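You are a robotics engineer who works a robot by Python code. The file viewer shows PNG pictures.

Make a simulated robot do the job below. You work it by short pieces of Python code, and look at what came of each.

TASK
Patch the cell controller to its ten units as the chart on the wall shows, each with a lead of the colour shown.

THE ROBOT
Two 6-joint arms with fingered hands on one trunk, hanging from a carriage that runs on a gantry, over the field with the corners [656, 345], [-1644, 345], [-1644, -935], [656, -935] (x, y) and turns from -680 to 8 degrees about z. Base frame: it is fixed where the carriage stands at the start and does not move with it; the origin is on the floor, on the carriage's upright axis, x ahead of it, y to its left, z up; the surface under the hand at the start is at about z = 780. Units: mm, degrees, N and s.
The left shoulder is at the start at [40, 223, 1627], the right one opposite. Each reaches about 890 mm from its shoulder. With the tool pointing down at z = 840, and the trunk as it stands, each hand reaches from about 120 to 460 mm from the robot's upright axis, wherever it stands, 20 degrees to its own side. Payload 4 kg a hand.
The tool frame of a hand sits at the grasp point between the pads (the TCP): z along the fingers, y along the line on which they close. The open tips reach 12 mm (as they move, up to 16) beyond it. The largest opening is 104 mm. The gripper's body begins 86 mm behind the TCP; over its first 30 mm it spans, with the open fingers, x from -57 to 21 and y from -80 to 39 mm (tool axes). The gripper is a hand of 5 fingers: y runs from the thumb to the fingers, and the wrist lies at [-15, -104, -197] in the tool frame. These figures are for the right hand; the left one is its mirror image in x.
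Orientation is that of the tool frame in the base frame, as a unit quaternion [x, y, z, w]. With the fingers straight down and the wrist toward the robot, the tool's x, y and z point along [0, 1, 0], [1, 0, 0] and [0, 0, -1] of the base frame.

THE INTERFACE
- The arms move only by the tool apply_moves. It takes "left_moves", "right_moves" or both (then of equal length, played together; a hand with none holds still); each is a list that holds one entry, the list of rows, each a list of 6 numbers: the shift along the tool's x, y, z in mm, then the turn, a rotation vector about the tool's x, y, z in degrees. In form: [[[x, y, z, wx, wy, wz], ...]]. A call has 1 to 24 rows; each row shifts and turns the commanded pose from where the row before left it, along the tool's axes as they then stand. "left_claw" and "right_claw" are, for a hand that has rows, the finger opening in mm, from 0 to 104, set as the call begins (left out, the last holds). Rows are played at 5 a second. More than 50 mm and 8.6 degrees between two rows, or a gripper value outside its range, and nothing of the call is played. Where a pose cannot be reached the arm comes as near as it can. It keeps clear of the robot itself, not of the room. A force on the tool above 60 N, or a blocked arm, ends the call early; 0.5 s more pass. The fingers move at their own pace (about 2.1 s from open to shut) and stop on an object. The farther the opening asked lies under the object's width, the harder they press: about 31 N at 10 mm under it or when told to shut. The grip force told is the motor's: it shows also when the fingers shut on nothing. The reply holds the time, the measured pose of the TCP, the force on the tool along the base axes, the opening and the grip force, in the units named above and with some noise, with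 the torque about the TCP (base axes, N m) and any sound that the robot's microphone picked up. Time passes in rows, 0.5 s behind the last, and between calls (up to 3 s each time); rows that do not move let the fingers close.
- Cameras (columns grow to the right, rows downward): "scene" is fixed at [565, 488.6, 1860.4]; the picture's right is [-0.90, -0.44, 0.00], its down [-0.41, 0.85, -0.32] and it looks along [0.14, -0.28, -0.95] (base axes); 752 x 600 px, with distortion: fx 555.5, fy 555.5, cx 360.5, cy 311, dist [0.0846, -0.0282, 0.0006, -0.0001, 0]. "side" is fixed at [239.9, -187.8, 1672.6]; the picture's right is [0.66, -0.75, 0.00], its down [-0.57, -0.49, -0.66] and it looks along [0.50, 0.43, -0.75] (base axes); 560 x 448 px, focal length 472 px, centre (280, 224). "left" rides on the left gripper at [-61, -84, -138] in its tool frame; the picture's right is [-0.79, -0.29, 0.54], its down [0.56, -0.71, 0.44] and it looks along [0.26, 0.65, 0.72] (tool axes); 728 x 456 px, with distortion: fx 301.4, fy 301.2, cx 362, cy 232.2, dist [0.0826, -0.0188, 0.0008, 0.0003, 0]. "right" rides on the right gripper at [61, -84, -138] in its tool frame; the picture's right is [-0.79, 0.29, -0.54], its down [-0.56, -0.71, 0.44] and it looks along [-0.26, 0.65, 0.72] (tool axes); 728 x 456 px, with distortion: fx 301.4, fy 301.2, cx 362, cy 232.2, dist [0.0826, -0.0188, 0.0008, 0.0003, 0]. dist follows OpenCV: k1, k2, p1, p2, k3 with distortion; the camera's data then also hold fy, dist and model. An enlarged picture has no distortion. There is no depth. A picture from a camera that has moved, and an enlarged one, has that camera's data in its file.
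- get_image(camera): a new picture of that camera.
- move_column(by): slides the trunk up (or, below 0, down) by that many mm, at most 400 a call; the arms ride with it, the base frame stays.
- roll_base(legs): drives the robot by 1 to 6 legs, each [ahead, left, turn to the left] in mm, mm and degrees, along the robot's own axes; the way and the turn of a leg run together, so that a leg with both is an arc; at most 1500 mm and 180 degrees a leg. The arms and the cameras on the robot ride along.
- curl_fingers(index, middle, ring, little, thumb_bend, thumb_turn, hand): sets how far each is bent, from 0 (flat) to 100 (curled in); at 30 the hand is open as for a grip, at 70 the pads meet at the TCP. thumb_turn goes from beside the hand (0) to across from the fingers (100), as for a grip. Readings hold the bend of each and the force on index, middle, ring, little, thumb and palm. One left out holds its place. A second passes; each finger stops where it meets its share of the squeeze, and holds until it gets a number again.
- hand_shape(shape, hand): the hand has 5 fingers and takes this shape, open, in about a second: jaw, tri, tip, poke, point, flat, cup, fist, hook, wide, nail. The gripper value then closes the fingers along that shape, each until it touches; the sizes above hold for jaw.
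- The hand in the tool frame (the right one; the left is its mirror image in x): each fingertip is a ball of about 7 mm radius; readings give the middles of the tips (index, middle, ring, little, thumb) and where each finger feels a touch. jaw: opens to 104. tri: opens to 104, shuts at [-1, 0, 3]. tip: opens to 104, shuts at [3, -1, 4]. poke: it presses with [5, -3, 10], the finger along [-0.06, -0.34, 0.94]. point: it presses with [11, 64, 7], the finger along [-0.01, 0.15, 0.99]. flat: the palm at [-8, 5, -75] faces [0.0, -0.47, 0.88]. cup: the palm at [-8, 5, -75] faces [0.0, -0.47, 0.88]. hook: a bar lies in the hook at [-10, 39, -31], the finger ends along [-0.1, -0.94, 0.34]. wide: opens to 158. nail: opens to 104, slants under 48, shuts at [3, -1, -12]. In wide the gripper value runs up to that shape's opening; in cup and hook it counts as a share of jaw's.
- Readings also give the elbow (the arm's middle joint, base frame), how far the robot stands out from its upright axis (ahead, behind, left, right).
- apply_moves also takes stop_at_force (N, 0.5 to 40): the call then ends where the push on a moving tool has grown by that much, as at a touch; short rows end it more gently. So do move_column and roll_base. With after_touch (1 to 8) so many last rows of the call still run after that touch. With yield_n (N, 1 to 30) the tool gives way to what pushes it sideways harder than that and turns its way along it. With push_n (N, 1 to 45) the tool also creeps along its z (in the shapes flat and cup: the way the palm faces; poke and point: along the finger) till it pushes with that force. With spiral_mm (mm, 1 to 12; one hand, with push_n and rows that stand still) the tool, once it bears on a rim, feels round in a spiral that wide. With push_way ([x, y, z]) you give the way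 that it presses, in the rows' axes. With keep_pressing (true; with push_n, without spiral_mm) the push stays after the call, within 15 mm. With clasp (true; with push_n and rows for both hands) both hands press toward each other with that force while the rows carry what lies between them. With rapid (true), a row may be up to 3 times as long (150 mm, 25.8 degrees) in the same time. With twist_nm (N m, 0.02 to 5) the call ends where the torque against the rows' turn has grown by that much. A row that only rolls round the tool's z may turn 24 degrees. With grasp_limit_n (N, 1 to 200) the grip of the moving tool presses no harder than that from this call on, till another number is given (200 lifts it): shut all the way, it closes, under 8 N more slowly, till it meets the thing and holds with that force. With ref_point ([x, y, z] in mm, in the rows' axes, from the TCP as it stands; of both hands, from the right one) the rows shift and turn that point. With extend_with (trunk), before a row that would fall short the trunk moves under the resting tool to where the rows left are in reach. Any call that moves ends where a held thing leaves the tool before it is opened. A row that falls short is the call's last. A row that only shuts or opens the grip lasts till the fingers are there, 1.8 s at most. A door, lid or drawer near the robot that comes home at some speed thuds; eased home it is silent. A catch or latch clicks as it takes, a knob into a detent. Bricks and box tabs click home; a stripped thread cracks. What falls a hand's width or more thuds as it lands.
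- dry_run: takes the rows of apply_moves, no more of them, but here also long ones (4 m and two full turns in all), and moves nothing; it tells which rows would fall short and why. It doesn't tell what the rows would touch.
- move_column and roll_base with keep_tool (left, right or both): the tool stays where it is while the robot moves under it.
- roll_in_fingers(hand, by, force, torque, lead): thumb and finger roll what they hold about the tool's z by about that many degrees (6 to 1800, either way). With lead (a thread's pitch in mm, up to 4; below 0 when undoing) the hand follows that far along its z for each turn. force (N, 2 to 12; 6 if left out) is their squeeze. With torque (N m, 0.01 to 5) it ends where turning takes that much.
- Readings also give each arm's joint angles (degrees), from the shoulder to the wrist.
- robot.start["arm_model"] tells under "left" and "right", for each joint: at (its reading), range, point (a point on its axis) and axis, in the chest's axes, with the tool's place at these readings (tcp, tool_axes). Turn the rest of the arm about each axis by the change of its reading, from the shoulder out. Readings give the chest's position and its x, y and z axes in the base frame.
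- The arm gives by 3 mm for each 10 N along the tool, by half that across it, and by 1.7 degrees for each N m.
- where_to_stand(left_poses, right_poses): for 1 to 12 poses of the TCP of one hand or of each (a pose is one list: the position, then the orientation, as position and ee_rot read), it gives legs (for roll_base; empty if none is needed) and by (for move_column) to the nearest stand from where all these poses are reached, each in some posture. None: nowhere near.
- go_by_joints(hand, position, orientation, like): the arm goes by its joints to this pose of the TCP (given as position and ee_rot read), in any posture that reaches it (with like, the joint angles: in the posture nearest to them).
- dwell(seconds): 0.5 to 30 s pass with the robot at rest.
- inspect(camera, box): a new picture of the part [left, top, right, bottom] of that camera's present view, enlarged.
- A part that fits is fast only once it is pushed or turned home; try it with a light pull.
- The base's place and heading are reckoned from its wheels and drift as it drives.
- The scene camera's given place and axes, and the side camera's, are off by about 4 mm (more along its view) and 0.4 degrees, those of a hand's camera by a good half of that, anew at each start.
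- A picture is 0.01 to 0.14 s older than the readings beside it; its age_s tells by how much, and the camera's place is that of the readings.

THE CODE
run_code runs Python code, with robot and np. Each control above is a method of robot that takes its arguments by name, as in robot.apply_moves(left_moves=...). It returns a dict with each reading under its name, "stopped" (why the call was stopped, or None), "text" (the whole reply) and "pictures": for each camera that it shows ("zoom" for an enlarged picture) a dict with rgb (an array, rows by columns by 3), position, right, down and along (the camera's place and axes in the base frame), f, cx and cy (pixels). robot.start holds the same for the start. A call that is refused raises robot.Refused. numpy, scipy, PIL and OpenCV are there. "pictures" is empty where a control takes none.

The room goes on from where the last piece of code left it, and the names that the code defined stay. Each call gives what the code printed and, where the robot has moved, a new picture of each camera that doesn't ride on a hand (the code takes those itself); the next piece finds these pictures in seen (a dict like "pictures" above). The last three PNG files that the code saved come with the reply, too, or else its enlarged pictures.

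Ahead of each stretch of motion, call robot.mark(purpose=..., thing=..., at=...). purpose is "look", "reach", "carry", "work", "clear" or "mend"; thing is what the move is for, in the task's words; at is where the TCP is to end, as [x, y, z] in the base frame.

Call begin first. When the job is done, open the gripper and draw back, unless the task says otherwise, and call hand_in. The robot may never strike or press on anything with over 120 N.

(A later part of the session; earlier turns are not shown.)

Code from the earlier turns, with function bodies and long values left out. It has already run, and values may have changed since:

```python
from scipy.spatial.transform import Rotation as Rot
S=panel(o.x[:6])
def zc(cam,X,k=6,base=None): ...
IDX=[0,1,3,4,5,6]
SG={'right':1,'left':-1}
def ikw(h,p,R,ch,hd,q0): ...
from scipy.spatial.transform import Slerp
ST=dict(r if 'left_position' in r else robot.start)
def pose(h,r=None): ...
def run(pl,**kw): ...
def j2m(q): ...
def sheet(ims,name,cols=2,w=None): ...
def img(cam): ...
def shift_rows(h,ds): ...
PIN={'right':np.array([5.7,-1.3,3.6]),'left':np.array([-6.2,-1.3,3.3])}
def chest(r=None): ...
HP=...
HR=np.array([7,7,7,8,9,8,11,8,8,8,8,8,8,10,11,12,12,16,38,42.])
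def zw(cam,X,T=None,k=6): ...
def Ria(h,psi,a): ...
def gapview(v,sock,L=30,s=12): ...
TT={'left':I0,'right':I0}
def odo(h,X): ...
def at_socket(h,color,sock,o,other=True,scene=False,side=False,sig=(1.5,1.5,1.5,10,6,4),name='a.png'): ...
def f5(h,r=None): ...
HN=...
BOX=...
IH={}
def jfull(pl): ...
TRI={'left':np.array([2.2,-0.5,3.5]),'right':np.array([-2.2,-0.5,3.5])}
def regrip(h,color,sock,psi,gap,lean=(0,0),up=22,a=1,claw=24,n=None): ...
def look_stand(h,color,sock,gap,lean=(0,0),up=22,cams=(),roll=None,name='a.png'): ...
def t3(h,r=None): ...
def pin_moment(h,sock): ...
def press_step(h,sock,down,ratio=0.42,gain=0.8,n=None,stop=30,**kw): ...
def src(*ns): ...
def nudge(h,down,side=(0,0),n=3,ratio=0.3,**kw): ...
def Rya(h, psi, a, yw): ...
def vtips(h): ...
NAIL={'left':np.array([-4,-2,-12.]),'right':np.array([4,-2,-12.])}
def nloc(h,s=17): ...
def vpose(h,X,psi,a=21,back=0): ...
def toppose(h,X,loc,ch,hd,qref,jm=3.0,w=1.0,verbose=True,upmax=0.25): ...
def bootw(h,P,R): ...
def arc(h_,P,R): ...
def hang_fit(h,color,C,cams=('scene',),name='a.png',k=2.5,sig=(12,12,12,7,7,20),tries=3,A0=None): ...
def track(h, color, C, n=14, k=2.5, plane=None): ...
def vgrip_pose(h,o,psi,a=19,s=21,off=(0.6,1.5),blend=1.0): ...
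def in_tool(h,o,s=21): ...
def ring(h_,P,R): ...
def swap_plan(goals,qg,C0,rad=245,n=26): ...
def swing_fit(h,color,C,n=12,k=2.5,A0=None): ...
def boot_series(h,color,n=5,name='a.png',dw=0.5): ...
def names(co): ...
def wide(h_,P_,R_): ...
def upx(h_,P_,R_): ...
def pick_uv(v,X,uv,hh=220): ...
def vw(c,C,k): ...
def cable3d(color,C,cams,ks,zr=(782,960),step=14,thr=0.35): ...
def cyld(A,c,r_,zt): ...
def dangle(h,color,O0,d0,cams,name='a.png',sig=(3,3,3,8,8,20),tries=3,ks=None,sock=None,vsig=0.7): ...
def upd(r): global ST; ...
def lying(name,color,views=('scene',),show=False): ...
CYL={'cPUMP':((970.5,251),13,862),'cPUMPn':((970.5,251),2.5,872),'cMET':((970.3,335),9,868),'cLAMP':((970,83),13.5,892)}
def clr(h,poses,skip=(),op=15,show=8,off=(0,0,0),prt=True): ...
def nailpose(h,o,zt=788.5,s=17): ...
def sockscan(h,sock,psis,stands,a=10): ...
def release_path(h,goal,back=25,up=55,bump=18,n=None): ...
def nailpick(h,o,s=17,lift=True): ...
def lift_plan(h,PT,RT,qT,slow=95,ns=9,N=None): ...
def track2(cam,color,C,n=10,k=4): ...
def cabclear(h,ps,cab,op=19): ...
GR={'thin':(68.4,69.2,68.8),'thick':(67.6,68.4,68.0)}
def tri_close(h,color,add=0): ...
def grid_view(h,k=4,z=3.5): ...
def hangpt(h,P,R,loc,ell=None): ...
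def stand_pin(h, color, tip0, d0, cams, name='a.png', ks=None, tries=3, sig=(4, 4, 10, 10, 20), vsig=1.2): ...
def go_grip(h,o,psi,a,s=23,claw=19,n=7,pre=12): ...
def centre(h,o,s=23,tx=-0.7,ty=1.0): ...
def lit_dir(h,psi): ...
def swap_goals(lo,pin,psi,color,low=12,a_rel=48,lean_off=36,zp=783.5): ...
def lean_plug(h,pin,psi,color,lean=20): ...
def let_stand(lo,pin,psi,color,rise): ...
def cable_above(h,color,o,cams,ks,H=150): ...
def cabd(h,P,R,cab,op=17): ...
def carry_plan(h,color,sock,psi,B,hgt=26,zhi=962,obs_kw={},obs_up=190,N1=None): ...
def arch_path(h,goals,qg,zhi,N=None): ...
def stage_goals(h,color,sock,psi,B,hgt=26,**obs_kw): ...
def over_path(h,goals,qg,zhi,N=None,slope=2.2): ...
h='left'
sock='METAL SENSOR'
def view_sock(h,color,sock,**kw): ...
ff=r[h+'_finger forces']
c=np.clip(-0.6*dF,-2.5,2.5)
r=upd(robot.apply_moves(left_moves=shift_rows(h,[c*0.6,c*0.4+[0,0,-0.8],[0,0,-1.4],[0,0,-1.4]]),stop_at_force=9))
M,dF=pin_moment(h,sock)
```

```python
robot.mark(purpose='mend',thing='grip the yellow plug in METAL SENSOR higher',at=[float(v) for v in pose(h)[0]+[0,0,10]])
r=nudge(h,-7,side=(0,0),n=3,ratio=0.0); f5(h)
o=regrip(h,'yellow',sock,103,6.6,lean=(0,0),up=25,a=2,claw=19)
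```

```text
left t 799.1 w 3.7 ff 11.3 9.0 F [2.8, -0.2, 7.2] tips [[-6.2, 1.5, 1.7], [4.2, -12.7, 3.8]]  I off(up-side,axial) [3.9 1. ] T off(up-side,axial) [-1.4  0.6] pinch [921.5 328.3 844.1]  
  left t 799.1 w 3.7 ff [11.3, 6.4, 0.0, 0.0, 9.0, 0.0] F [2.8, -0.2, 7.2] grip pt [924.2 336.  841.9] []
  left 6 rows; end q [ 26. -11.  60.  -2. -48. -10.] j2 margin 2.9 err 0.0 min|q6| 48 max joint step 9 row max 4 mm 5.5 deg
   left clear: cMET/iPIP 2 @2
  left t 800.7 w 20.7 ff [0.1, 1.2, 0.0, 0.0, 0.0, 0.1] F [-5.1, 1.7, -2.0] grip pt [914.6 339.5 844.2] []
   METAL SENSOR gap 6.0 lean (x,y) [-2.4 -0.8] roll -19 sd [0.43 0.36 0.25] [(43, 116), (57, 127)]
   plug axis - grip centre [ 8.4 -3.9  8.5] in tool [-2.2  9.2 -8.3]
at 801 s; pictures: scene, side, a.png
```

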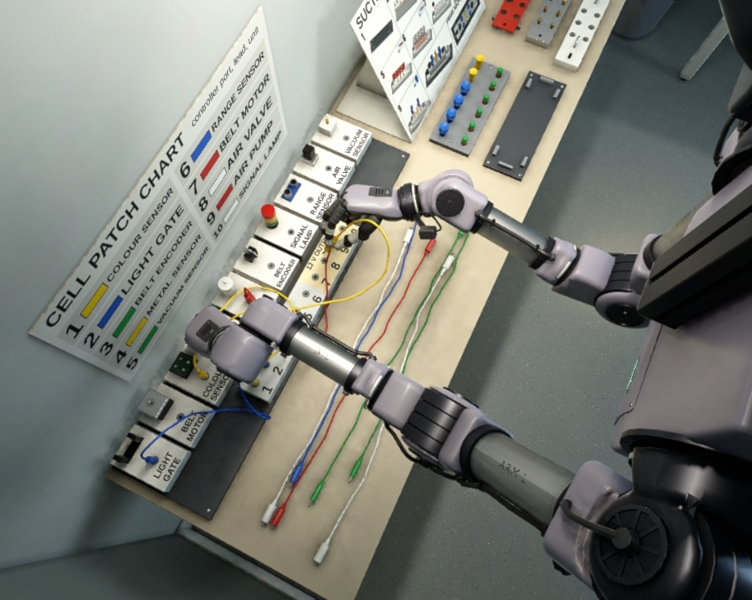

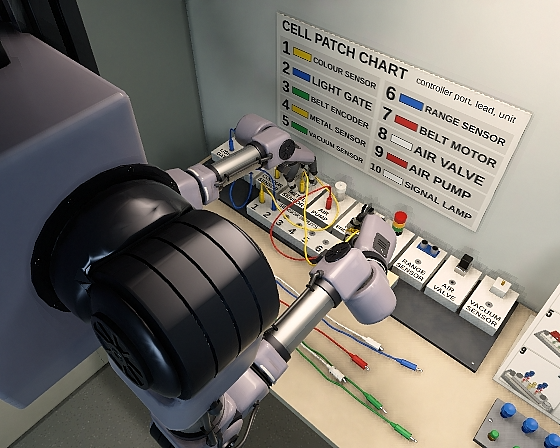

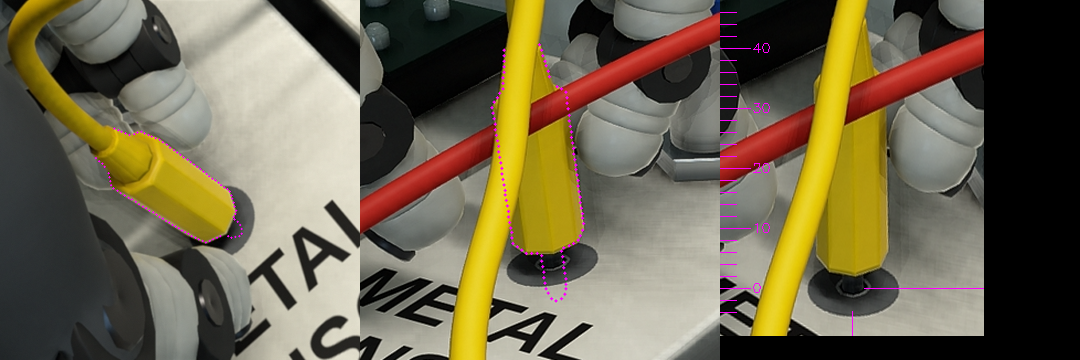

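```python
import time
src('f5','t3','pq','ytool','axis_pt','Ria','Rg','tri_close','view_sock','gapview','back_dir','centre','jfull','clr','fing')
print(TRI,NAIL,GR,PIN)
o=look_stand('left','yellow','METAL SENSOR',6,(-2,-1),25,cams=('side','scene'))
f5('left');t3('left')
```

```text
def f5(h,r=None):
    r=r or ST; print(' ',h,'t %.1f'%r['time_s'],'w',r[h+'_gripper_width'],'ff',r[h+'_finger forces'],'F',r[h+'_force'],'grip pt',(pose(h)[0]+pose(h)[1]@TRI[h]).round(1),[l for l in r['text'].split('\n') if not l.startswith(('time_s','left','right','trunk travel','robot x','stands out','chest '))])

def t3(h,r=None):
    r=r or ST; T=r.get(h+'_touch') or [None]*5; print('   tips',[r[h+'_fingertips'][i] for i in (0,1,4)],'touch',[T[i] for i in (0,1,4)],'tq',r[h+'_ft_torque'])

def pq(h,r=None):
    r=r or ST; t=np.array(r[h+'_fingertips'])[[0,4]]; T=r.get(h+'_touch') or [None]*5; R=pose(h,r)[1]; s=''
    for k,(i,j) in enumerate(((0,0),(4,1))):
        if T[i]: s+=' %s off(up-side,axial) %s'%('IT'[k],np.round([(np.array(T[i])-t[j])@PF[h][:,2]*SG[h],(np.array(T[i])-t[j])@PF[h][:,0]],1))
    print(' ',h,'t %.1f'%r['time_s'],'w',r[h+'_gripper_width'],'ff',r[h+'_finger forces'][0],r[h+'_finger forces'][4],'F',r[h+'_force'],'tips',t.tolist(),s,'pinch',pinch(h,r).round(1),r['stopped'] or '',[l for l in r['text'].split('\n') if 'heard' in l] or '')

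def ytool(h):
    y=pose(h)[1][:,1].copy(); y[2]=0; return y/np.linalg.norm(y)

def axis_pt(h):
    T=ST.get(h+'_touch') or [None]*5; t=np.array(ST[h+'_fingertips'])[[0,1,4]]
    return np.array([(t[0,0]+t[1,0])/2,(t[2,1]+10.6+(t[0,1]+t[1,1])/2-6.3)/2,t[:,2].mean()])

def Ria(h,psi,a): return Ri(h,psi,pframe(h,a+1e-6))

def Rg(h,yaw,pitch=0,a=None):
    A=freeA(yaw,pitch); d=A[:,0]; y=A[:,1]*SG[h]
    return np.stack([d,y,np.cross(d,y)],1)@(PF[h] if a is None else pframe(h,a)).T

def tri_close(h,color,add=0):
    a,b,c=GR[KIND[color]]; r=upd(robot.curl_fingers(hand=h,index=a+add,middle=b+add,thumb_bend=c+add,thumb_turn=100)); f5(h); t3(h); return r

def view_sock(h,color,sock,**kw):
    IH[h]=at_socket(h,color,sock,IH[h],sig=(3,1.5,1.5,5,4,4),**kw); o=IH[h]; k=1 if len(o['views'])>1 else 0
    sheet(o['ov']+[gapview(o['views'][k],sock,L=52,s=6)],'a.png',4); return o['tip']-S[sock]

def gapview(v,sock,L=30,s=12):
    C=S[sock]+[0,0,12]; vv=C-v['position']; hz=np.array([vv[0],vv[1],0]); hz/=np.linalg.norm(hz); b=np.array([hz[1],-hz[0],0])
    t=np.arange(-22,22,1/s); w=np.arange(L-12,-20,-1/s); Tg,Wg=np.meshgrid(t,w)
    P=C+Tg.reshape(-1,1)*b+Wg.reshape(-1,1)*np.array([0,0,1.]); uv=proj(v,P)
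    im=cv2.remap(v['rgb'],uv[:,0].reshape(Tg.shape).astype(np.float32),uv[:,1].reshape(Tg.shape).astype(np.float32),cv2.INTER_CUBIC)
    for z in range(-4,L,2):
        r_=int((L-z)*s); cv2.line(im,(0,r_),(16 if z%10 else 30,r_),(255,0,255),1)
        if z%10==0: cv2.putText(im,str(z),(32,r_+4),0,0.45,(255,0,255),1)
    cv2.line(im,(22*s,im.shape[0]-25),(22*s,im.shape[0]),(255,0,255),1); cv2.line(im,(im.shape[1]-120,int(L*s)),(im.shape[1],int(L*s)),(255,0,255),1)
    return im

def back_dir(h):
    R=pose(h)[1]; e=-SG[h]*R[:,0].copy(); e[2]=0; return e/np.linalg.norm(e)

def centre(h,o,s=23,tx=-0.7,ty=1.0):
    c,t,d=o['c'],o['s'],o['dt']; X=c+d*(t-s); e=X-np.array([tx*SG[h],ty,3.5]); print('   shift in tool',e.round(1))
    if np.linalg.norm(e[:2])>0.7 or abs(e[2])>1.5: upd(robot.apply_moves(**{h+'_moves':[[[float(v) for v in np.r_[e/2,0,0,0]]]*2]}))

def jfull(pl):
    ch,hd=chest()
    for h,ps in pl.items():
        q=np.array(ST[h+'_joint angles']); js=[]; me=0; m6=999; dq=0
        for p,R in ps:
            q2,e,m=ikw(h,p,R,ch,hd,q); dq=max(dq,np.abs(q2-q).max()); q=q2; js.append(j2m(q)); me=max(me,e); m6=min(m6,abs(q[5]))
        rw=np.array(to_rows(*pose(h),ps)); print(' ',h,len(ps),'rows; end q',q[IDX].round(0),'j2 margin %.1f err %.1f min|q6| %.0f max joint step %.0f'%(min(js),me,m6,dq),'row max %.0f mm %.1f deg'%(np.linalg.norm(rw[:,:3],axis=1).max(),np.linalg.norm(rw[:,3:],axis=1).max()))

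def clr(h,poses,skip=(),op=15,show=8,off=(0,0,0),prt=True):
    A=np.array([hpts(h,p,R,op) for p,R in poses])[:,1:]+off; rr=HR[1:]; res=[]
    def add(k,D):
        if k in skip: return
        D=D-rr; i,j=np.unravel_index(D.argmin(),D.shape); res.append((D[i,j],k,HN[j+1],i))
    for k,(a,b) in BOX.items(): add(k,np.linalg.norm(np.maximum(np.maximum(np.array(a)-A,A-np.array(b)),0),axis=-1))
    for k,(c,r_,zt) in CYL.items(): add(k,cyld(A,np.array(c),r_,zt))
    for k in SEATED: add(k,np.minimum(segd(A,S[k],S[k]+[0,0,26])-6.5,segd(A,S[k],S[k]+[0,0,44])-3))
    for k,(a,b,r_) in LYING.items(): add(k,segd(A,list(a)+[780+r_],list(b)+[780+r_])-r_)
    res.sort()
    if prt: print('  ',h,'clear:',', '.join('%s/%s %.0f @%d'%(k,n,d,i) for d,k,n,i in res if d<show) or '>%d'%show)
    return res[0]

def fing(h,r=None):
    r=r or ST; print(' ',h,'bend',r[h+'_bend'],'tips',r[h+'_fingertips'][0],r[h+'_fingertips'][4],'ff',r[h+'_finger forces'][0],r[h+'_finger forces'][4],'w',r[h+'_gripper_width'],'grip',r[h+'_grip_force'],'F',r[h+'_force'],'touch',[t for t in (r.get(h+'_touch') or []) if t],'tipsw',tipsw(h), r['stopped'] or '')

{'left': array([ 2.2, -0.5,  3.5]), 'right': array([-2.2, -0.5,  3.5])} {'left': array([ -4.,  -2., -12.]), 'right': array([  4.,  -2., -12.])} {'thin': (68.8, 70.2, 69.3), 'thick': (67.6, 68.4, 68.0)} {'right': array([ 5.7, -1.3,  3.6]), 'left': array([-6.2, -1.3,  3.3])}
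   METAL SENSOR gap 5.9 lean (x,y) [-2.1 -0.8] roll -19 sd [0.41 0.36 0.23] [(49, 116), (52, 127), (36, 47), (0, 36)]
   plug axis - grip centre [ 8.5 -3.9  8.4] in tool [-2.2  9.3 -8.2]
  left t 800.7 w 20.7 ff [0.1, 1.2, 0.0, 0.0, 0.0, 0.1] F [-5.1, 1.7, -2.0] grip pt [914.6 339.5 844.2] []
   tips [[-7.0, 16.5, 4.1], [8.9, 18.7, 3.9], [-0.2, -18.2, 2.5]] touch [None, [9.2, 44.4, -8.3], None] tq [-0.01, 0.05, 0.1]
at 801 s; pictures: a.png
```

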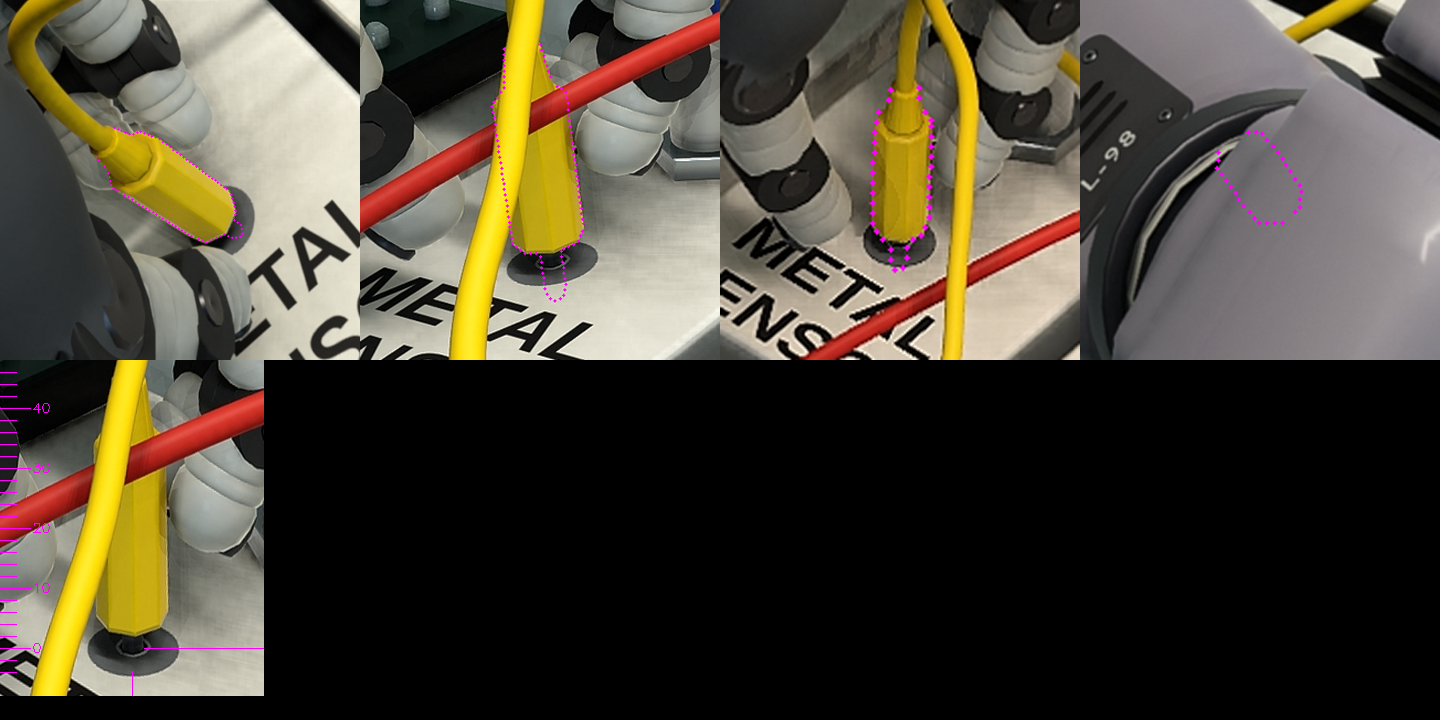

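```python
p,R=pose('left'); print(p,R.round(2)); print('touch base',p+R@np.array([9.2,44.4,-8.3]))
print(CYL, {k:v for k,v in BOX.items()})
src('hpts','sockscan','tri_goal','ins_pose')
print(HN,HR)
v=zw('side',np.array([950,335,840.]),L=130) if False else None
import inspect as I_
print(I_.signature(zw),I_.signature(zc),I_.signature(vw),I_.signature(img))
```

```text
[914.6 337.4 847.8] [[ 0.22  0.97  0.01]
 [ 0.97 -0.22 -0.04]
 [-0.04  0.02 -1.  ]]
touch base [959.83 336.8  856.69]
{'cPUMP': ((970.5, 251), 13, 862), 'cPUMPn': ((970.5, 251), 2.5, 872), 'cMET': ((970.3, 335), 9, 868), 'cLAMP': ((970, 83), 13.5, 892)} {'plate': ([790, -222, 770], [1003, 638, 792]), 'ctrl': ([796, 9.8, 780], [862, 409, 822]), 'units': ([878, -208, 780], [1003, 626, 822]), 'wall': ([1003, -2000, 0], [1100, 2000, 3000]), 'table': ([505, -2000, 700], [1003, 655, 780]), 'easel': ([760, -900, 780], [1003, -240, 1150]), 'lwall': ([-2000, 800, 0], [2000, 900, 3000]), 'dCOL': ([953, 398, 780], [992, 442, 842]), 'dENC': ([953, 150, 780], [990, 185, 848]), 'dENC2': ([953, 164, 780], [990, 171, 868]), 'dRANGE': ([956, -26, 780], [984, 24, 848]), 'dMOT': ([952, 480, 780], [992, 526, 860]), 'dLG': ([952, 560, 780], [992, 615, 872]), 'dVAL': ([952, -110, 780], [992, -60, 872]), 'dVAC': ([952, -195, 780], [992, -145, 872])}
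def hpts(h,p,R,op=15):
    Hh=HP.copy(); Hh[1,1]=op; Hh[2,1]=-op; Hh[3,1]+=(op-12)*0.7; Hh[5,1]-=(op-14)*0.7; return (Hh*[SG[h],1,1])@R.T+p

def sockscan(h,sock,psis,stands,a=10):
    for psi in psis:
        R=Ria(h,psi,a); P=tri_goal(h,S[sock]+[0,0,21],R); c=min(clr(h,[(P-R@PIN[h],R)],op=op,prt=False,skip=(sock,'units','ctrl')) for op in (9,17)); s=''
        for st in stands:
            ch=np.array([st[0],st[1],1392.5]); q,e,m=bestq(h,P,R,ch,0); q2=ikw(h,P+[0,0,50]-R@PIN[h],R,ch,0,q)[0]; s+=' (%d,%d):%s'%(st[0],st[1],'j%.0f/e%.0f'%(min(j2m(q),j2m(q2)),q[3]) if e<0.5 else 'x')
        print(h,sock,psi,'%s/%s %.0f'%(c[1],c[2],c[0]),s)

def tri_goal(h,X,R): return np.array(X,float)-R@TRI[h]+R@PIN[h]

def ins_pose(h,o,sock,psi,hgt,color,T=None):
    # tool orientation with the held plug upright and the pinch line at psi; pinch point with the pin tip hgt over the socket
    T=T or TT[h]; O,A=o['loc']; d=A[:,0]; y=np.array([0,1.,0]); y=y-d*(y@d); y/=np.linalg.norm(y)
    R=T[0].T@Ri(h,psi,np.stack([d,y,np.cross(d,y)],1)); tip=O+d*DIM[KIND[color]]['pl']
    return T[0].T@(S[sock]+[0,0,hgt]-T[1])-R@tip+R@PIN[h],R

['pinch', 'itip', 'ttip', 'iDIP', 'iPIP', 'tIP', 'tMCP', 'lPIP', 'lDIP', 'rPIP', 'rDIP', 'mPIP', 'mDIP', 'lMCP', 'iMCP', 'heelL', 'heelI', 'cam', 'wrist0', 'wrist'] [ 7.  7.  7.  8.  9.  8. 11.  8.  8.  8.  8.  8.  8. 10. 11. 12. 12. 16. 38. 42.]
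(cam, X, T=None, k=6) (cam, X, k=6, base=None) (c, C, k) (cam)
at 801 s; pictures: none, as the robot has not moved
```

```python
print(np.c_[HP,HR].round(0).tolist())
CYL['cMET']=((970.3,335),10.5,868)
ch,hd=chest()
for psi in (50,60,70,80,90,103,115,125,135,145,155):
    R=Ria('left',psi,2); s=''
    for z in (25,19):
        P=S['METAL SENSOR']+[0,0,z+6]-R@TRI['left']
        c=clr('left',[(P,R)],op=12,prt=False,skip=('units',)); s+=' %s/%s %.0f'%(c[1],c[2],c[0])
    q,e,m=ikw('left',P,R,ch,hd,np.array(ST['left_joint angles']))
    print(psi,s,'j2 %.0f err %.1f'%(j2m(q),e),q[IDX].round(0))
v=zc('side',[945,335,845],4); 
import PIL.Image as Im
Im.fromarray(v['rgb']).resize((1120,896)).save('a.png')
```

```text
[[6.0, -1.0, 4.0, 7.0], [6.0, 12.0, 4.0, 7.0], [6.0, -14.0, 3.0, 7.0], [8.0, 24.0, -12.0, 8.0], [8.0, 38.0, -28.0, 9.0], [3.0, -25.0, -16.0, 8.0], [2.0, -37.0, -47.0, 11.0], [-48.0, 20.0, -38.0, 8.0], [-45.0, -5.0, -42.0, 8.0], [-28.0, 24.0, -28.0, 8.0], [-27.0, -3.0, -32.0, 8.0], [-10.0, 27.0, -24.0, 8.0], [-10.0, 0.0, -26.0, 8.0], [-50.0, 22.0, -75.0, 10.0], [12.0, 25.0, -70.0, 11.0], [-50.0, -35.0, -115.0, 12.0], [12.0, -40.0, -115.0, 12.0], [64.0, -91.0, -146.0, 16.0], [-15.0, -90.0, -170.0, 38.0], [-15.0, -104.0, -197.0, 42.0]]
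50  cMET/iDIP 5 cMET/iDIP 5 j2 -2 err 0.0 [ 32. -18.  38. -55. -53.  75.]
60  cMET/iDIP 3 cMET/iDIP 3 j2 -2 err 0.0 [ 29. -17.  44. -49. -48.  60.]
70  cMET/iDIP 3 cMET/iDIP 2 j2 -2 err 0.0 [ 27. -17.  49. -40. -45.  45.]
80  cMET/iDIP 4 cMET/iPIP 3 j2 -1 err 0.0 [ 26. -15.  53. -29. -44.  28.]
90  cMET/iDIP 6 cMET/iPIP 4 j2 0 err 0.0 [ 26. -14.  56. -17. -44.  11.]
103  cMET/mPIP 8 cMET/mPIP 3 j2 3 err 0.0 [ 27. -11.  58.  -2. -47. -10.]
115  cMET/mPIP 8 cMET/mPIP 3 j2 6 err 0.0 [ 29.  -9.  58.  10. -51. -26.]
125  cMET/rPIP 9 cMET/rPIP 4 j2 9 err 0.0 [ 32.  -7.  55.  19. -55. -39.]
135  cMET/rPIP 9 cMET/rPIP 3 j2 12 err 0.0 [ 35.  -5.  50.  27. -59. -51.]
145  cMET/rPIP 9 cMET/rPIP 3 j2 16 err 0.0 [ 41.  -4.  42.  33. -62. -63.]
155  cMET/rPIP 9 cMET/rPIP 4 j2 18 err 0.0 [ 51.  -2.  22.  39. -61. -78.]
at 801 s; pictures: a.png
```

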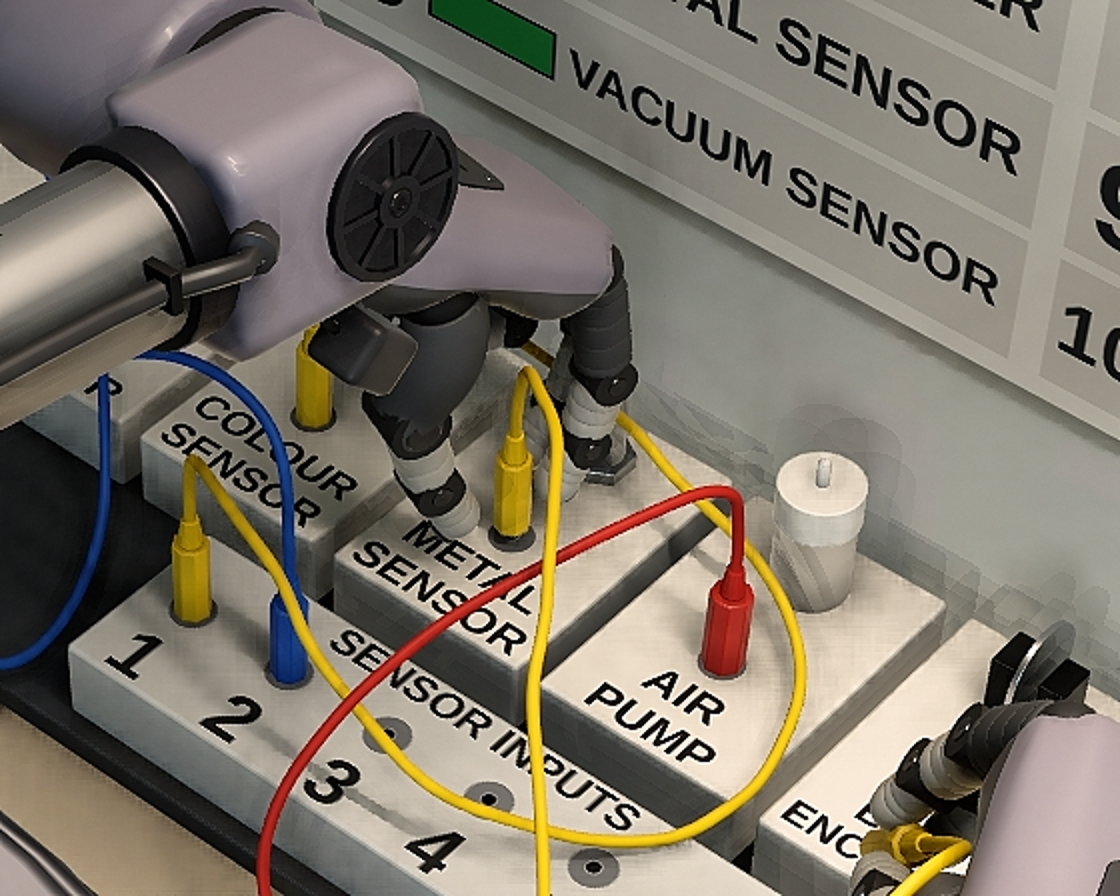

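```python
HP[3]=[9,31,-9]; HP[4]=[10,43,-29]; HP[11]=[-10,43,-29]; HP[12]=[-10,31,-9]
def hpts(h,p,R,op=15):
    Hh=HP.copy(); Hh[1,1]=op; Hh[2,1]=-op; Hh[3,1]+=(op-12)*0.75; Hh[12,1]+=(op-12)*0.75; Hh[5,1]-=(op-14)*0.7; return (Hh*[SG[h],1,1])@R.T+p
h='left'; sock='METAL SENSOR'
X=odo(h,o['O']-o['A'][:,0]*25); p0,R0=pose(h); R1=TT[h][0].T@Ria(h,124,0); l0=R0.T@(X-p0); l1=TRI[h]
sl=Slerp([0,1],Rot.from_matrix(np.array([R0,R1]))); out=[]
for t in (0.15,0.4,0.65,0.88,1.0):
    R=sl(t).as_matrix(); l=l0+(l1-l0)*np.array([t,t**1.5,min(1,1.5*t)]); out.append((X-R@l,R))
jfull({h:out}); clr(h,out,op=18,show=8,skip=(sock,))
for k in range(5): clr(h,out[k:k+1],op=18,show=6,skip=(sock,))
clr(h,[(out[-1][0]-[0,0,8],R1)],op=12,show=8,skip=(sock,))
robot.mark(purpose='work',thing='press yellow plug home in METAL SENSOR',at=[float(v) for v in out[-1][0]])
r=run({h:out},stop_at_force=12); f5(h); t3(h)
o=look_stand('left','yellow','METAL SENSOR',6,(-2,-1),25,cams=('side',))
```

```text
left 5 rows; end q [ 30.  -8.  58.  16. -55. -37.] j2 margin 3.3 err 0.0 min|q6| 50 max joint step 7 row max 4 mm 5.3 deg
   left clear: cMET/mDIP -2 @2
   left clear: cMET/mDIP 0 @0
   left clear: cMET/mDIP -1 @0
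   left clear: cMET/mDIP -2 @0
   left clear: cMET/mDIP -1 @0
   left clear: cMET/mDIP -0 @0
   left clear: cMET/mDIP 1 @0
  left t 802.3 w 20.0 ff [0.0, 0.1, 0.0, 0.0, 0.6, 0.0] F [-1.0, -0.9, -0.4] grip pt [929.1 332.6 856.4] []
   tips [[-7.0, 16.5, 4.1], [10.2, 17.6, 3.8], [-0.2, -18.2, 2.5]] touch [None, None, [1.5, -10.5, 3.0]] tq [-0.01, -0.01, 0.01]
   METAL SENSOR gap 6.0 lean (x,y) [ 2.1 -1.8] roll -18 sd [0.34 0.33 0.17] [(59, 123), (52, 128), (27, 49)]
   plug axis - grip centre [-5.1  1.9 -5. ] in tool [-1.3 -5.5  4.8]
at 802 s; pictures: scene, side, a.png
```

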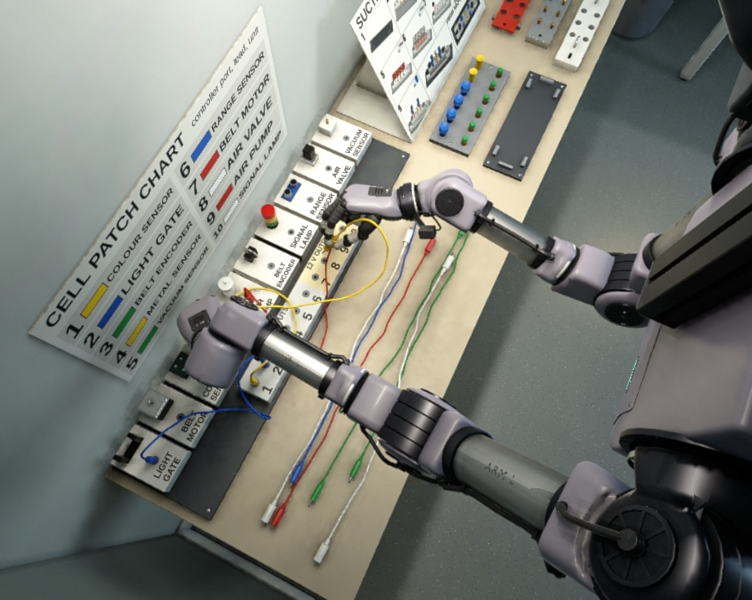

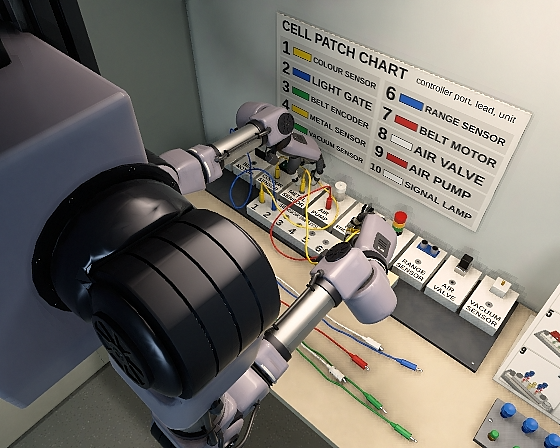

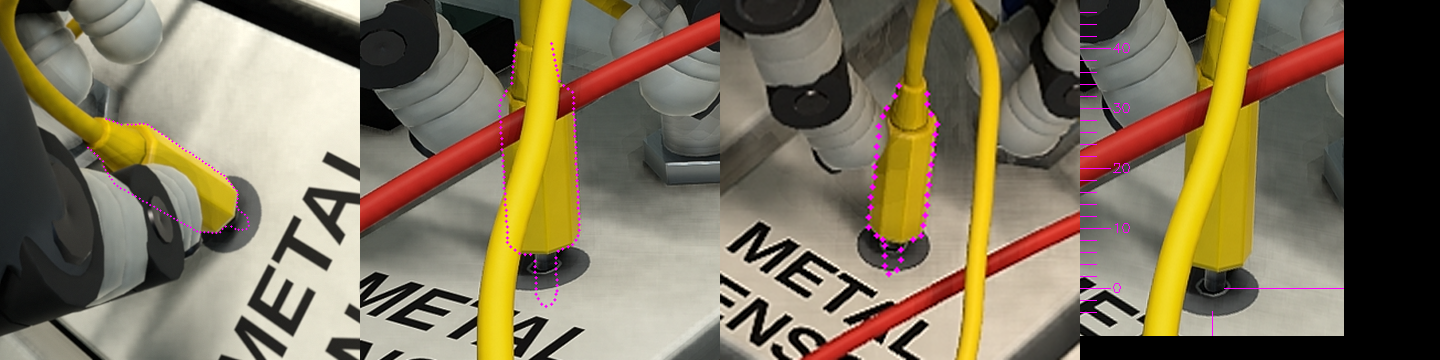

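```python
r=upd(robot.apply_moves(left_moves=shift_rows('left',[np.array([-5.8,2.6,-4.6])/2]*2))); f5(h); t3(h)
o=look_stand('left','yellow','METAL SENSOR',6,(0,0),25,cams=('side',))
```

```text
left t 803.2 w 18.7 ff [0.0, 0.0, 0.1, 0.1, 0.0, 0.0] F [0.1, 0.5, 1.2] grip pt [922.6 334.2 851.1] []
   tips [[-7.0, 16.5, 4.1], [10.2, 17.6, 3.8], [-0.1, -17.3, 3.0]] touch [None, None, None] tq [0.03, 0.0, 0.0]
   METAL SENSOR gap 6.0 lean (x,y) [ 0.5 -1.1] roll -62 sd [0.33 0.3  0.19] [(51, 125), (51, 127), (35, 50)]
   plug axis - grip centre [1.1 0.7 0.4] in tool [ 1.2  0.5 -0.4]
at 803 s; pictures: scene, side, a.png
```

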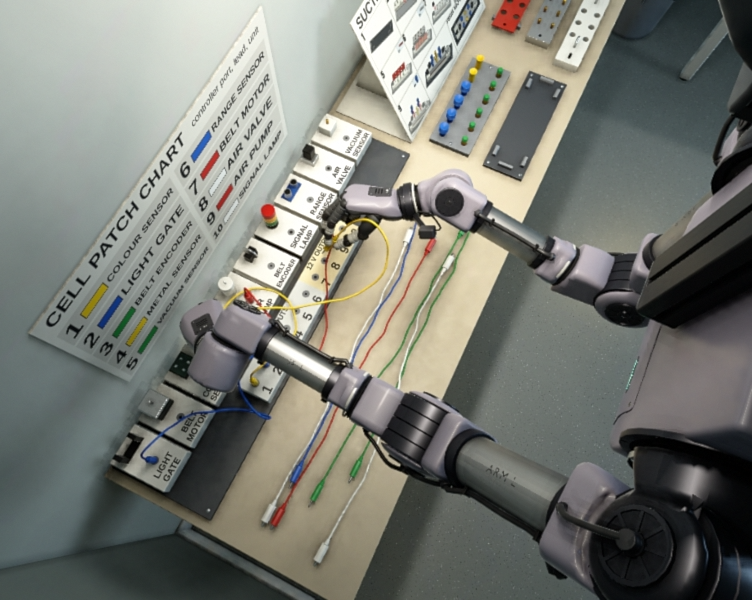

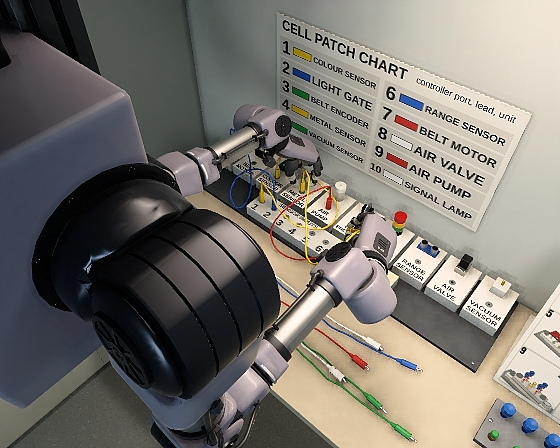

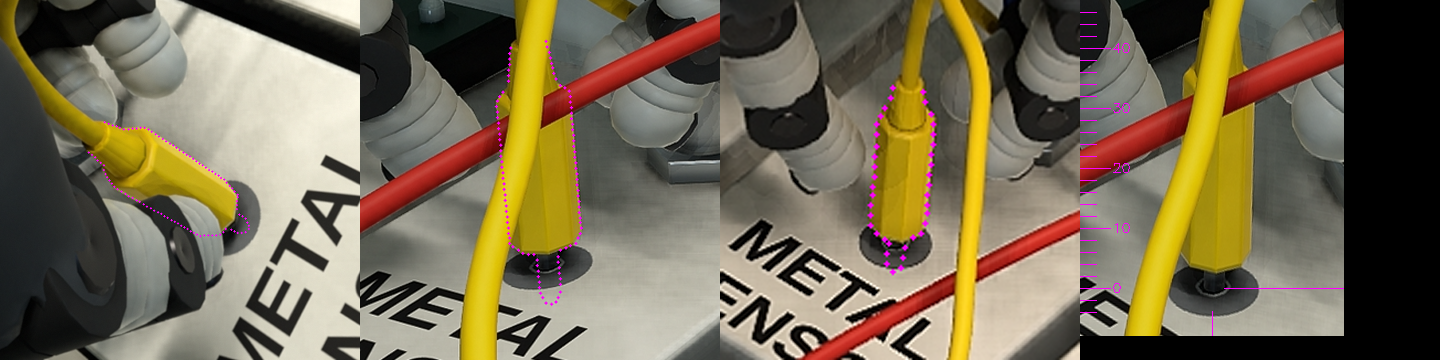

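```python
r=upd(robot.apply_moves(left_moves=[[[0.4,0.2,0,0,0,0],[0.4,0.1,0,0,0,0],[0]*6]],left_claw=0,grasp_limit_n=12)); f5(h); t3(h); print(pin_moment(h,sock))
```

```text
left t 805.1 w 2.4 ff [6.9, 5.4, 0.1, 0.1, 11.6, 0.0] F [-0.2, -0.1, 0.6] grip pt [922.2 334.2 850.7] []
   tips [[-6.6, 7.3, 4.5], [9.7, 8.7, 4.3], [1.3, -9.9, 3.1]] touch [[-3.1, 3.9, 4.0], [5.3, 5.0, 3.0], [1.8, -4.7, 3.4]] tq [0.01, 0.0, 0.01]
(array([13.44, -6.34]), array([0.19, 0.4 , 0.  ]))
at 805 s; pictures: scene, side
```

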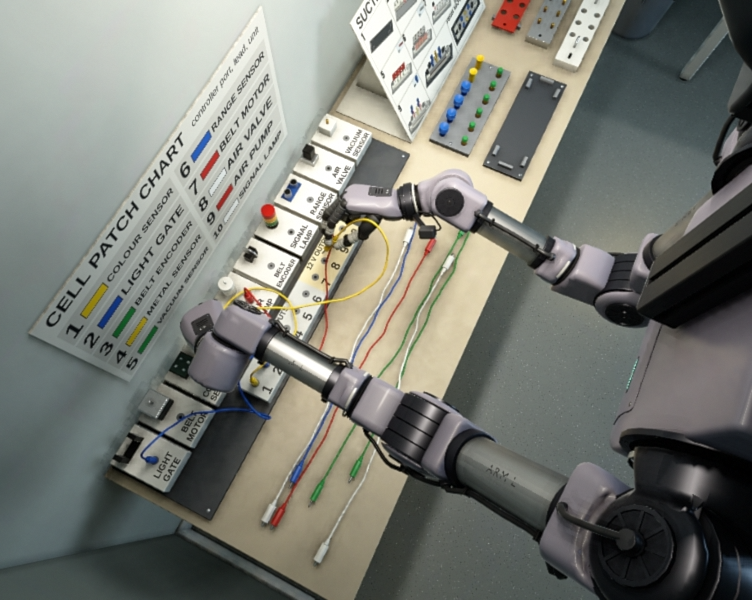

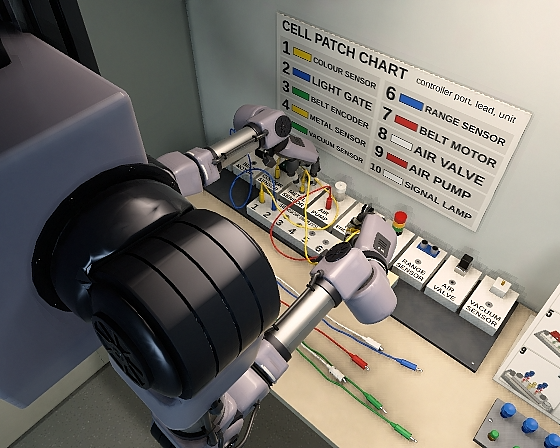

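```python
print(press_step(h,sock,12,grasp_limit_n=200)); print(pin_moment(h,sock))
```

```text
moment at pin [13. -6.] shift [-0.2 -0.3 -0. ]
  left t 806.4 w 0.7 ff [22.3, 24.5, 0.1, 0.1, 32.7, 0.0] F [-4.0, -1.8, 17.1] grip pt [923.  336.3 849.7] []
   tips [[-5.8, 5.5, 3.4], [9.7, 8.7, 4.3], [1.5, -7.9, 1.4]] touch [[-1.9, 4.5, 3.6], [7.0, 5.6, 5.2], [2.2, -2.9, 2.5]] tq [0.01, -0.06, -0.01]
False
(array([  66.37, -160.8 ]), array([4.76, 1.96, 0.  ]))
at 806 s; pictures: scene, side
```

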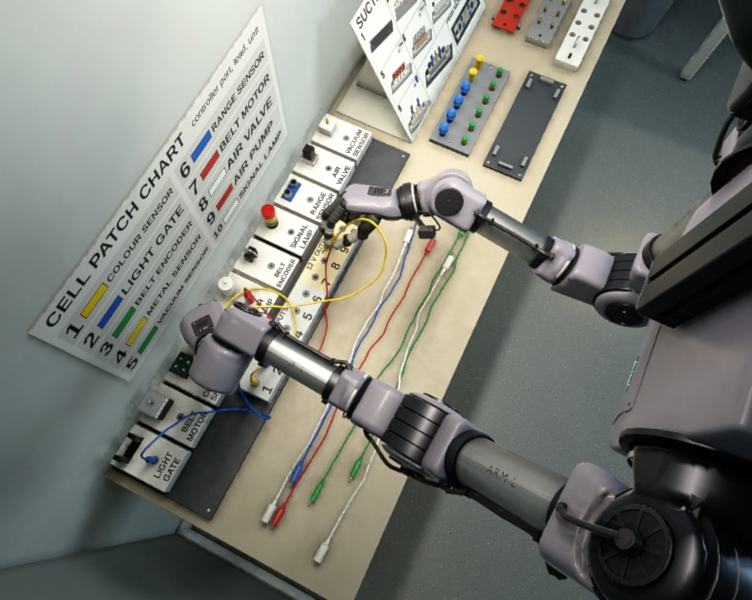

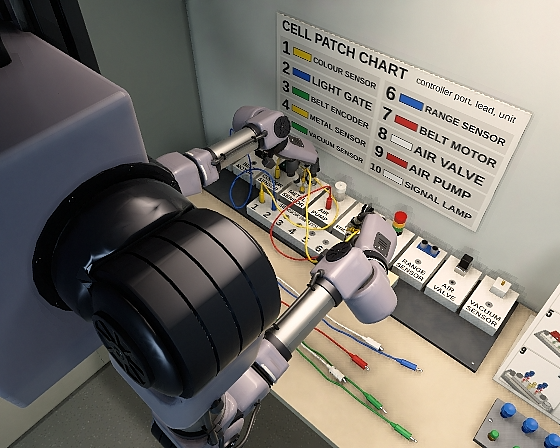

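```python
print(press_step(h,sock,7,ratio=.36,stop=16)); print(pin_moment(h,sock))
```

```text
moment at pin [  66. -161.] shift [-3.8 -1.6 -0. ]
  left t 807.1 w 1.4 ff [24.4, 28.6, 0.0, 0.0, 28.8, 0.0] F [1.4, -2.4, 15.1] grip pt [919.4 337.8 842.8] ['heard: snap']
   tips [[-5.4, 5.3, 2.9], [9.5, 9.9, 3.7], [0.6, -6.8, 1.8]] touch [[-2.0, 3.9, 4.5], [6.5, 6.2, 7.2], [1.8, -1.0, 1.3]] tq [-0.01, -0.24, -0.03]
True
(array([  58.3 , -146.77]), array([5.4 , 2.14, 0.  ]))
at 807 s; pictures: scene, side
```

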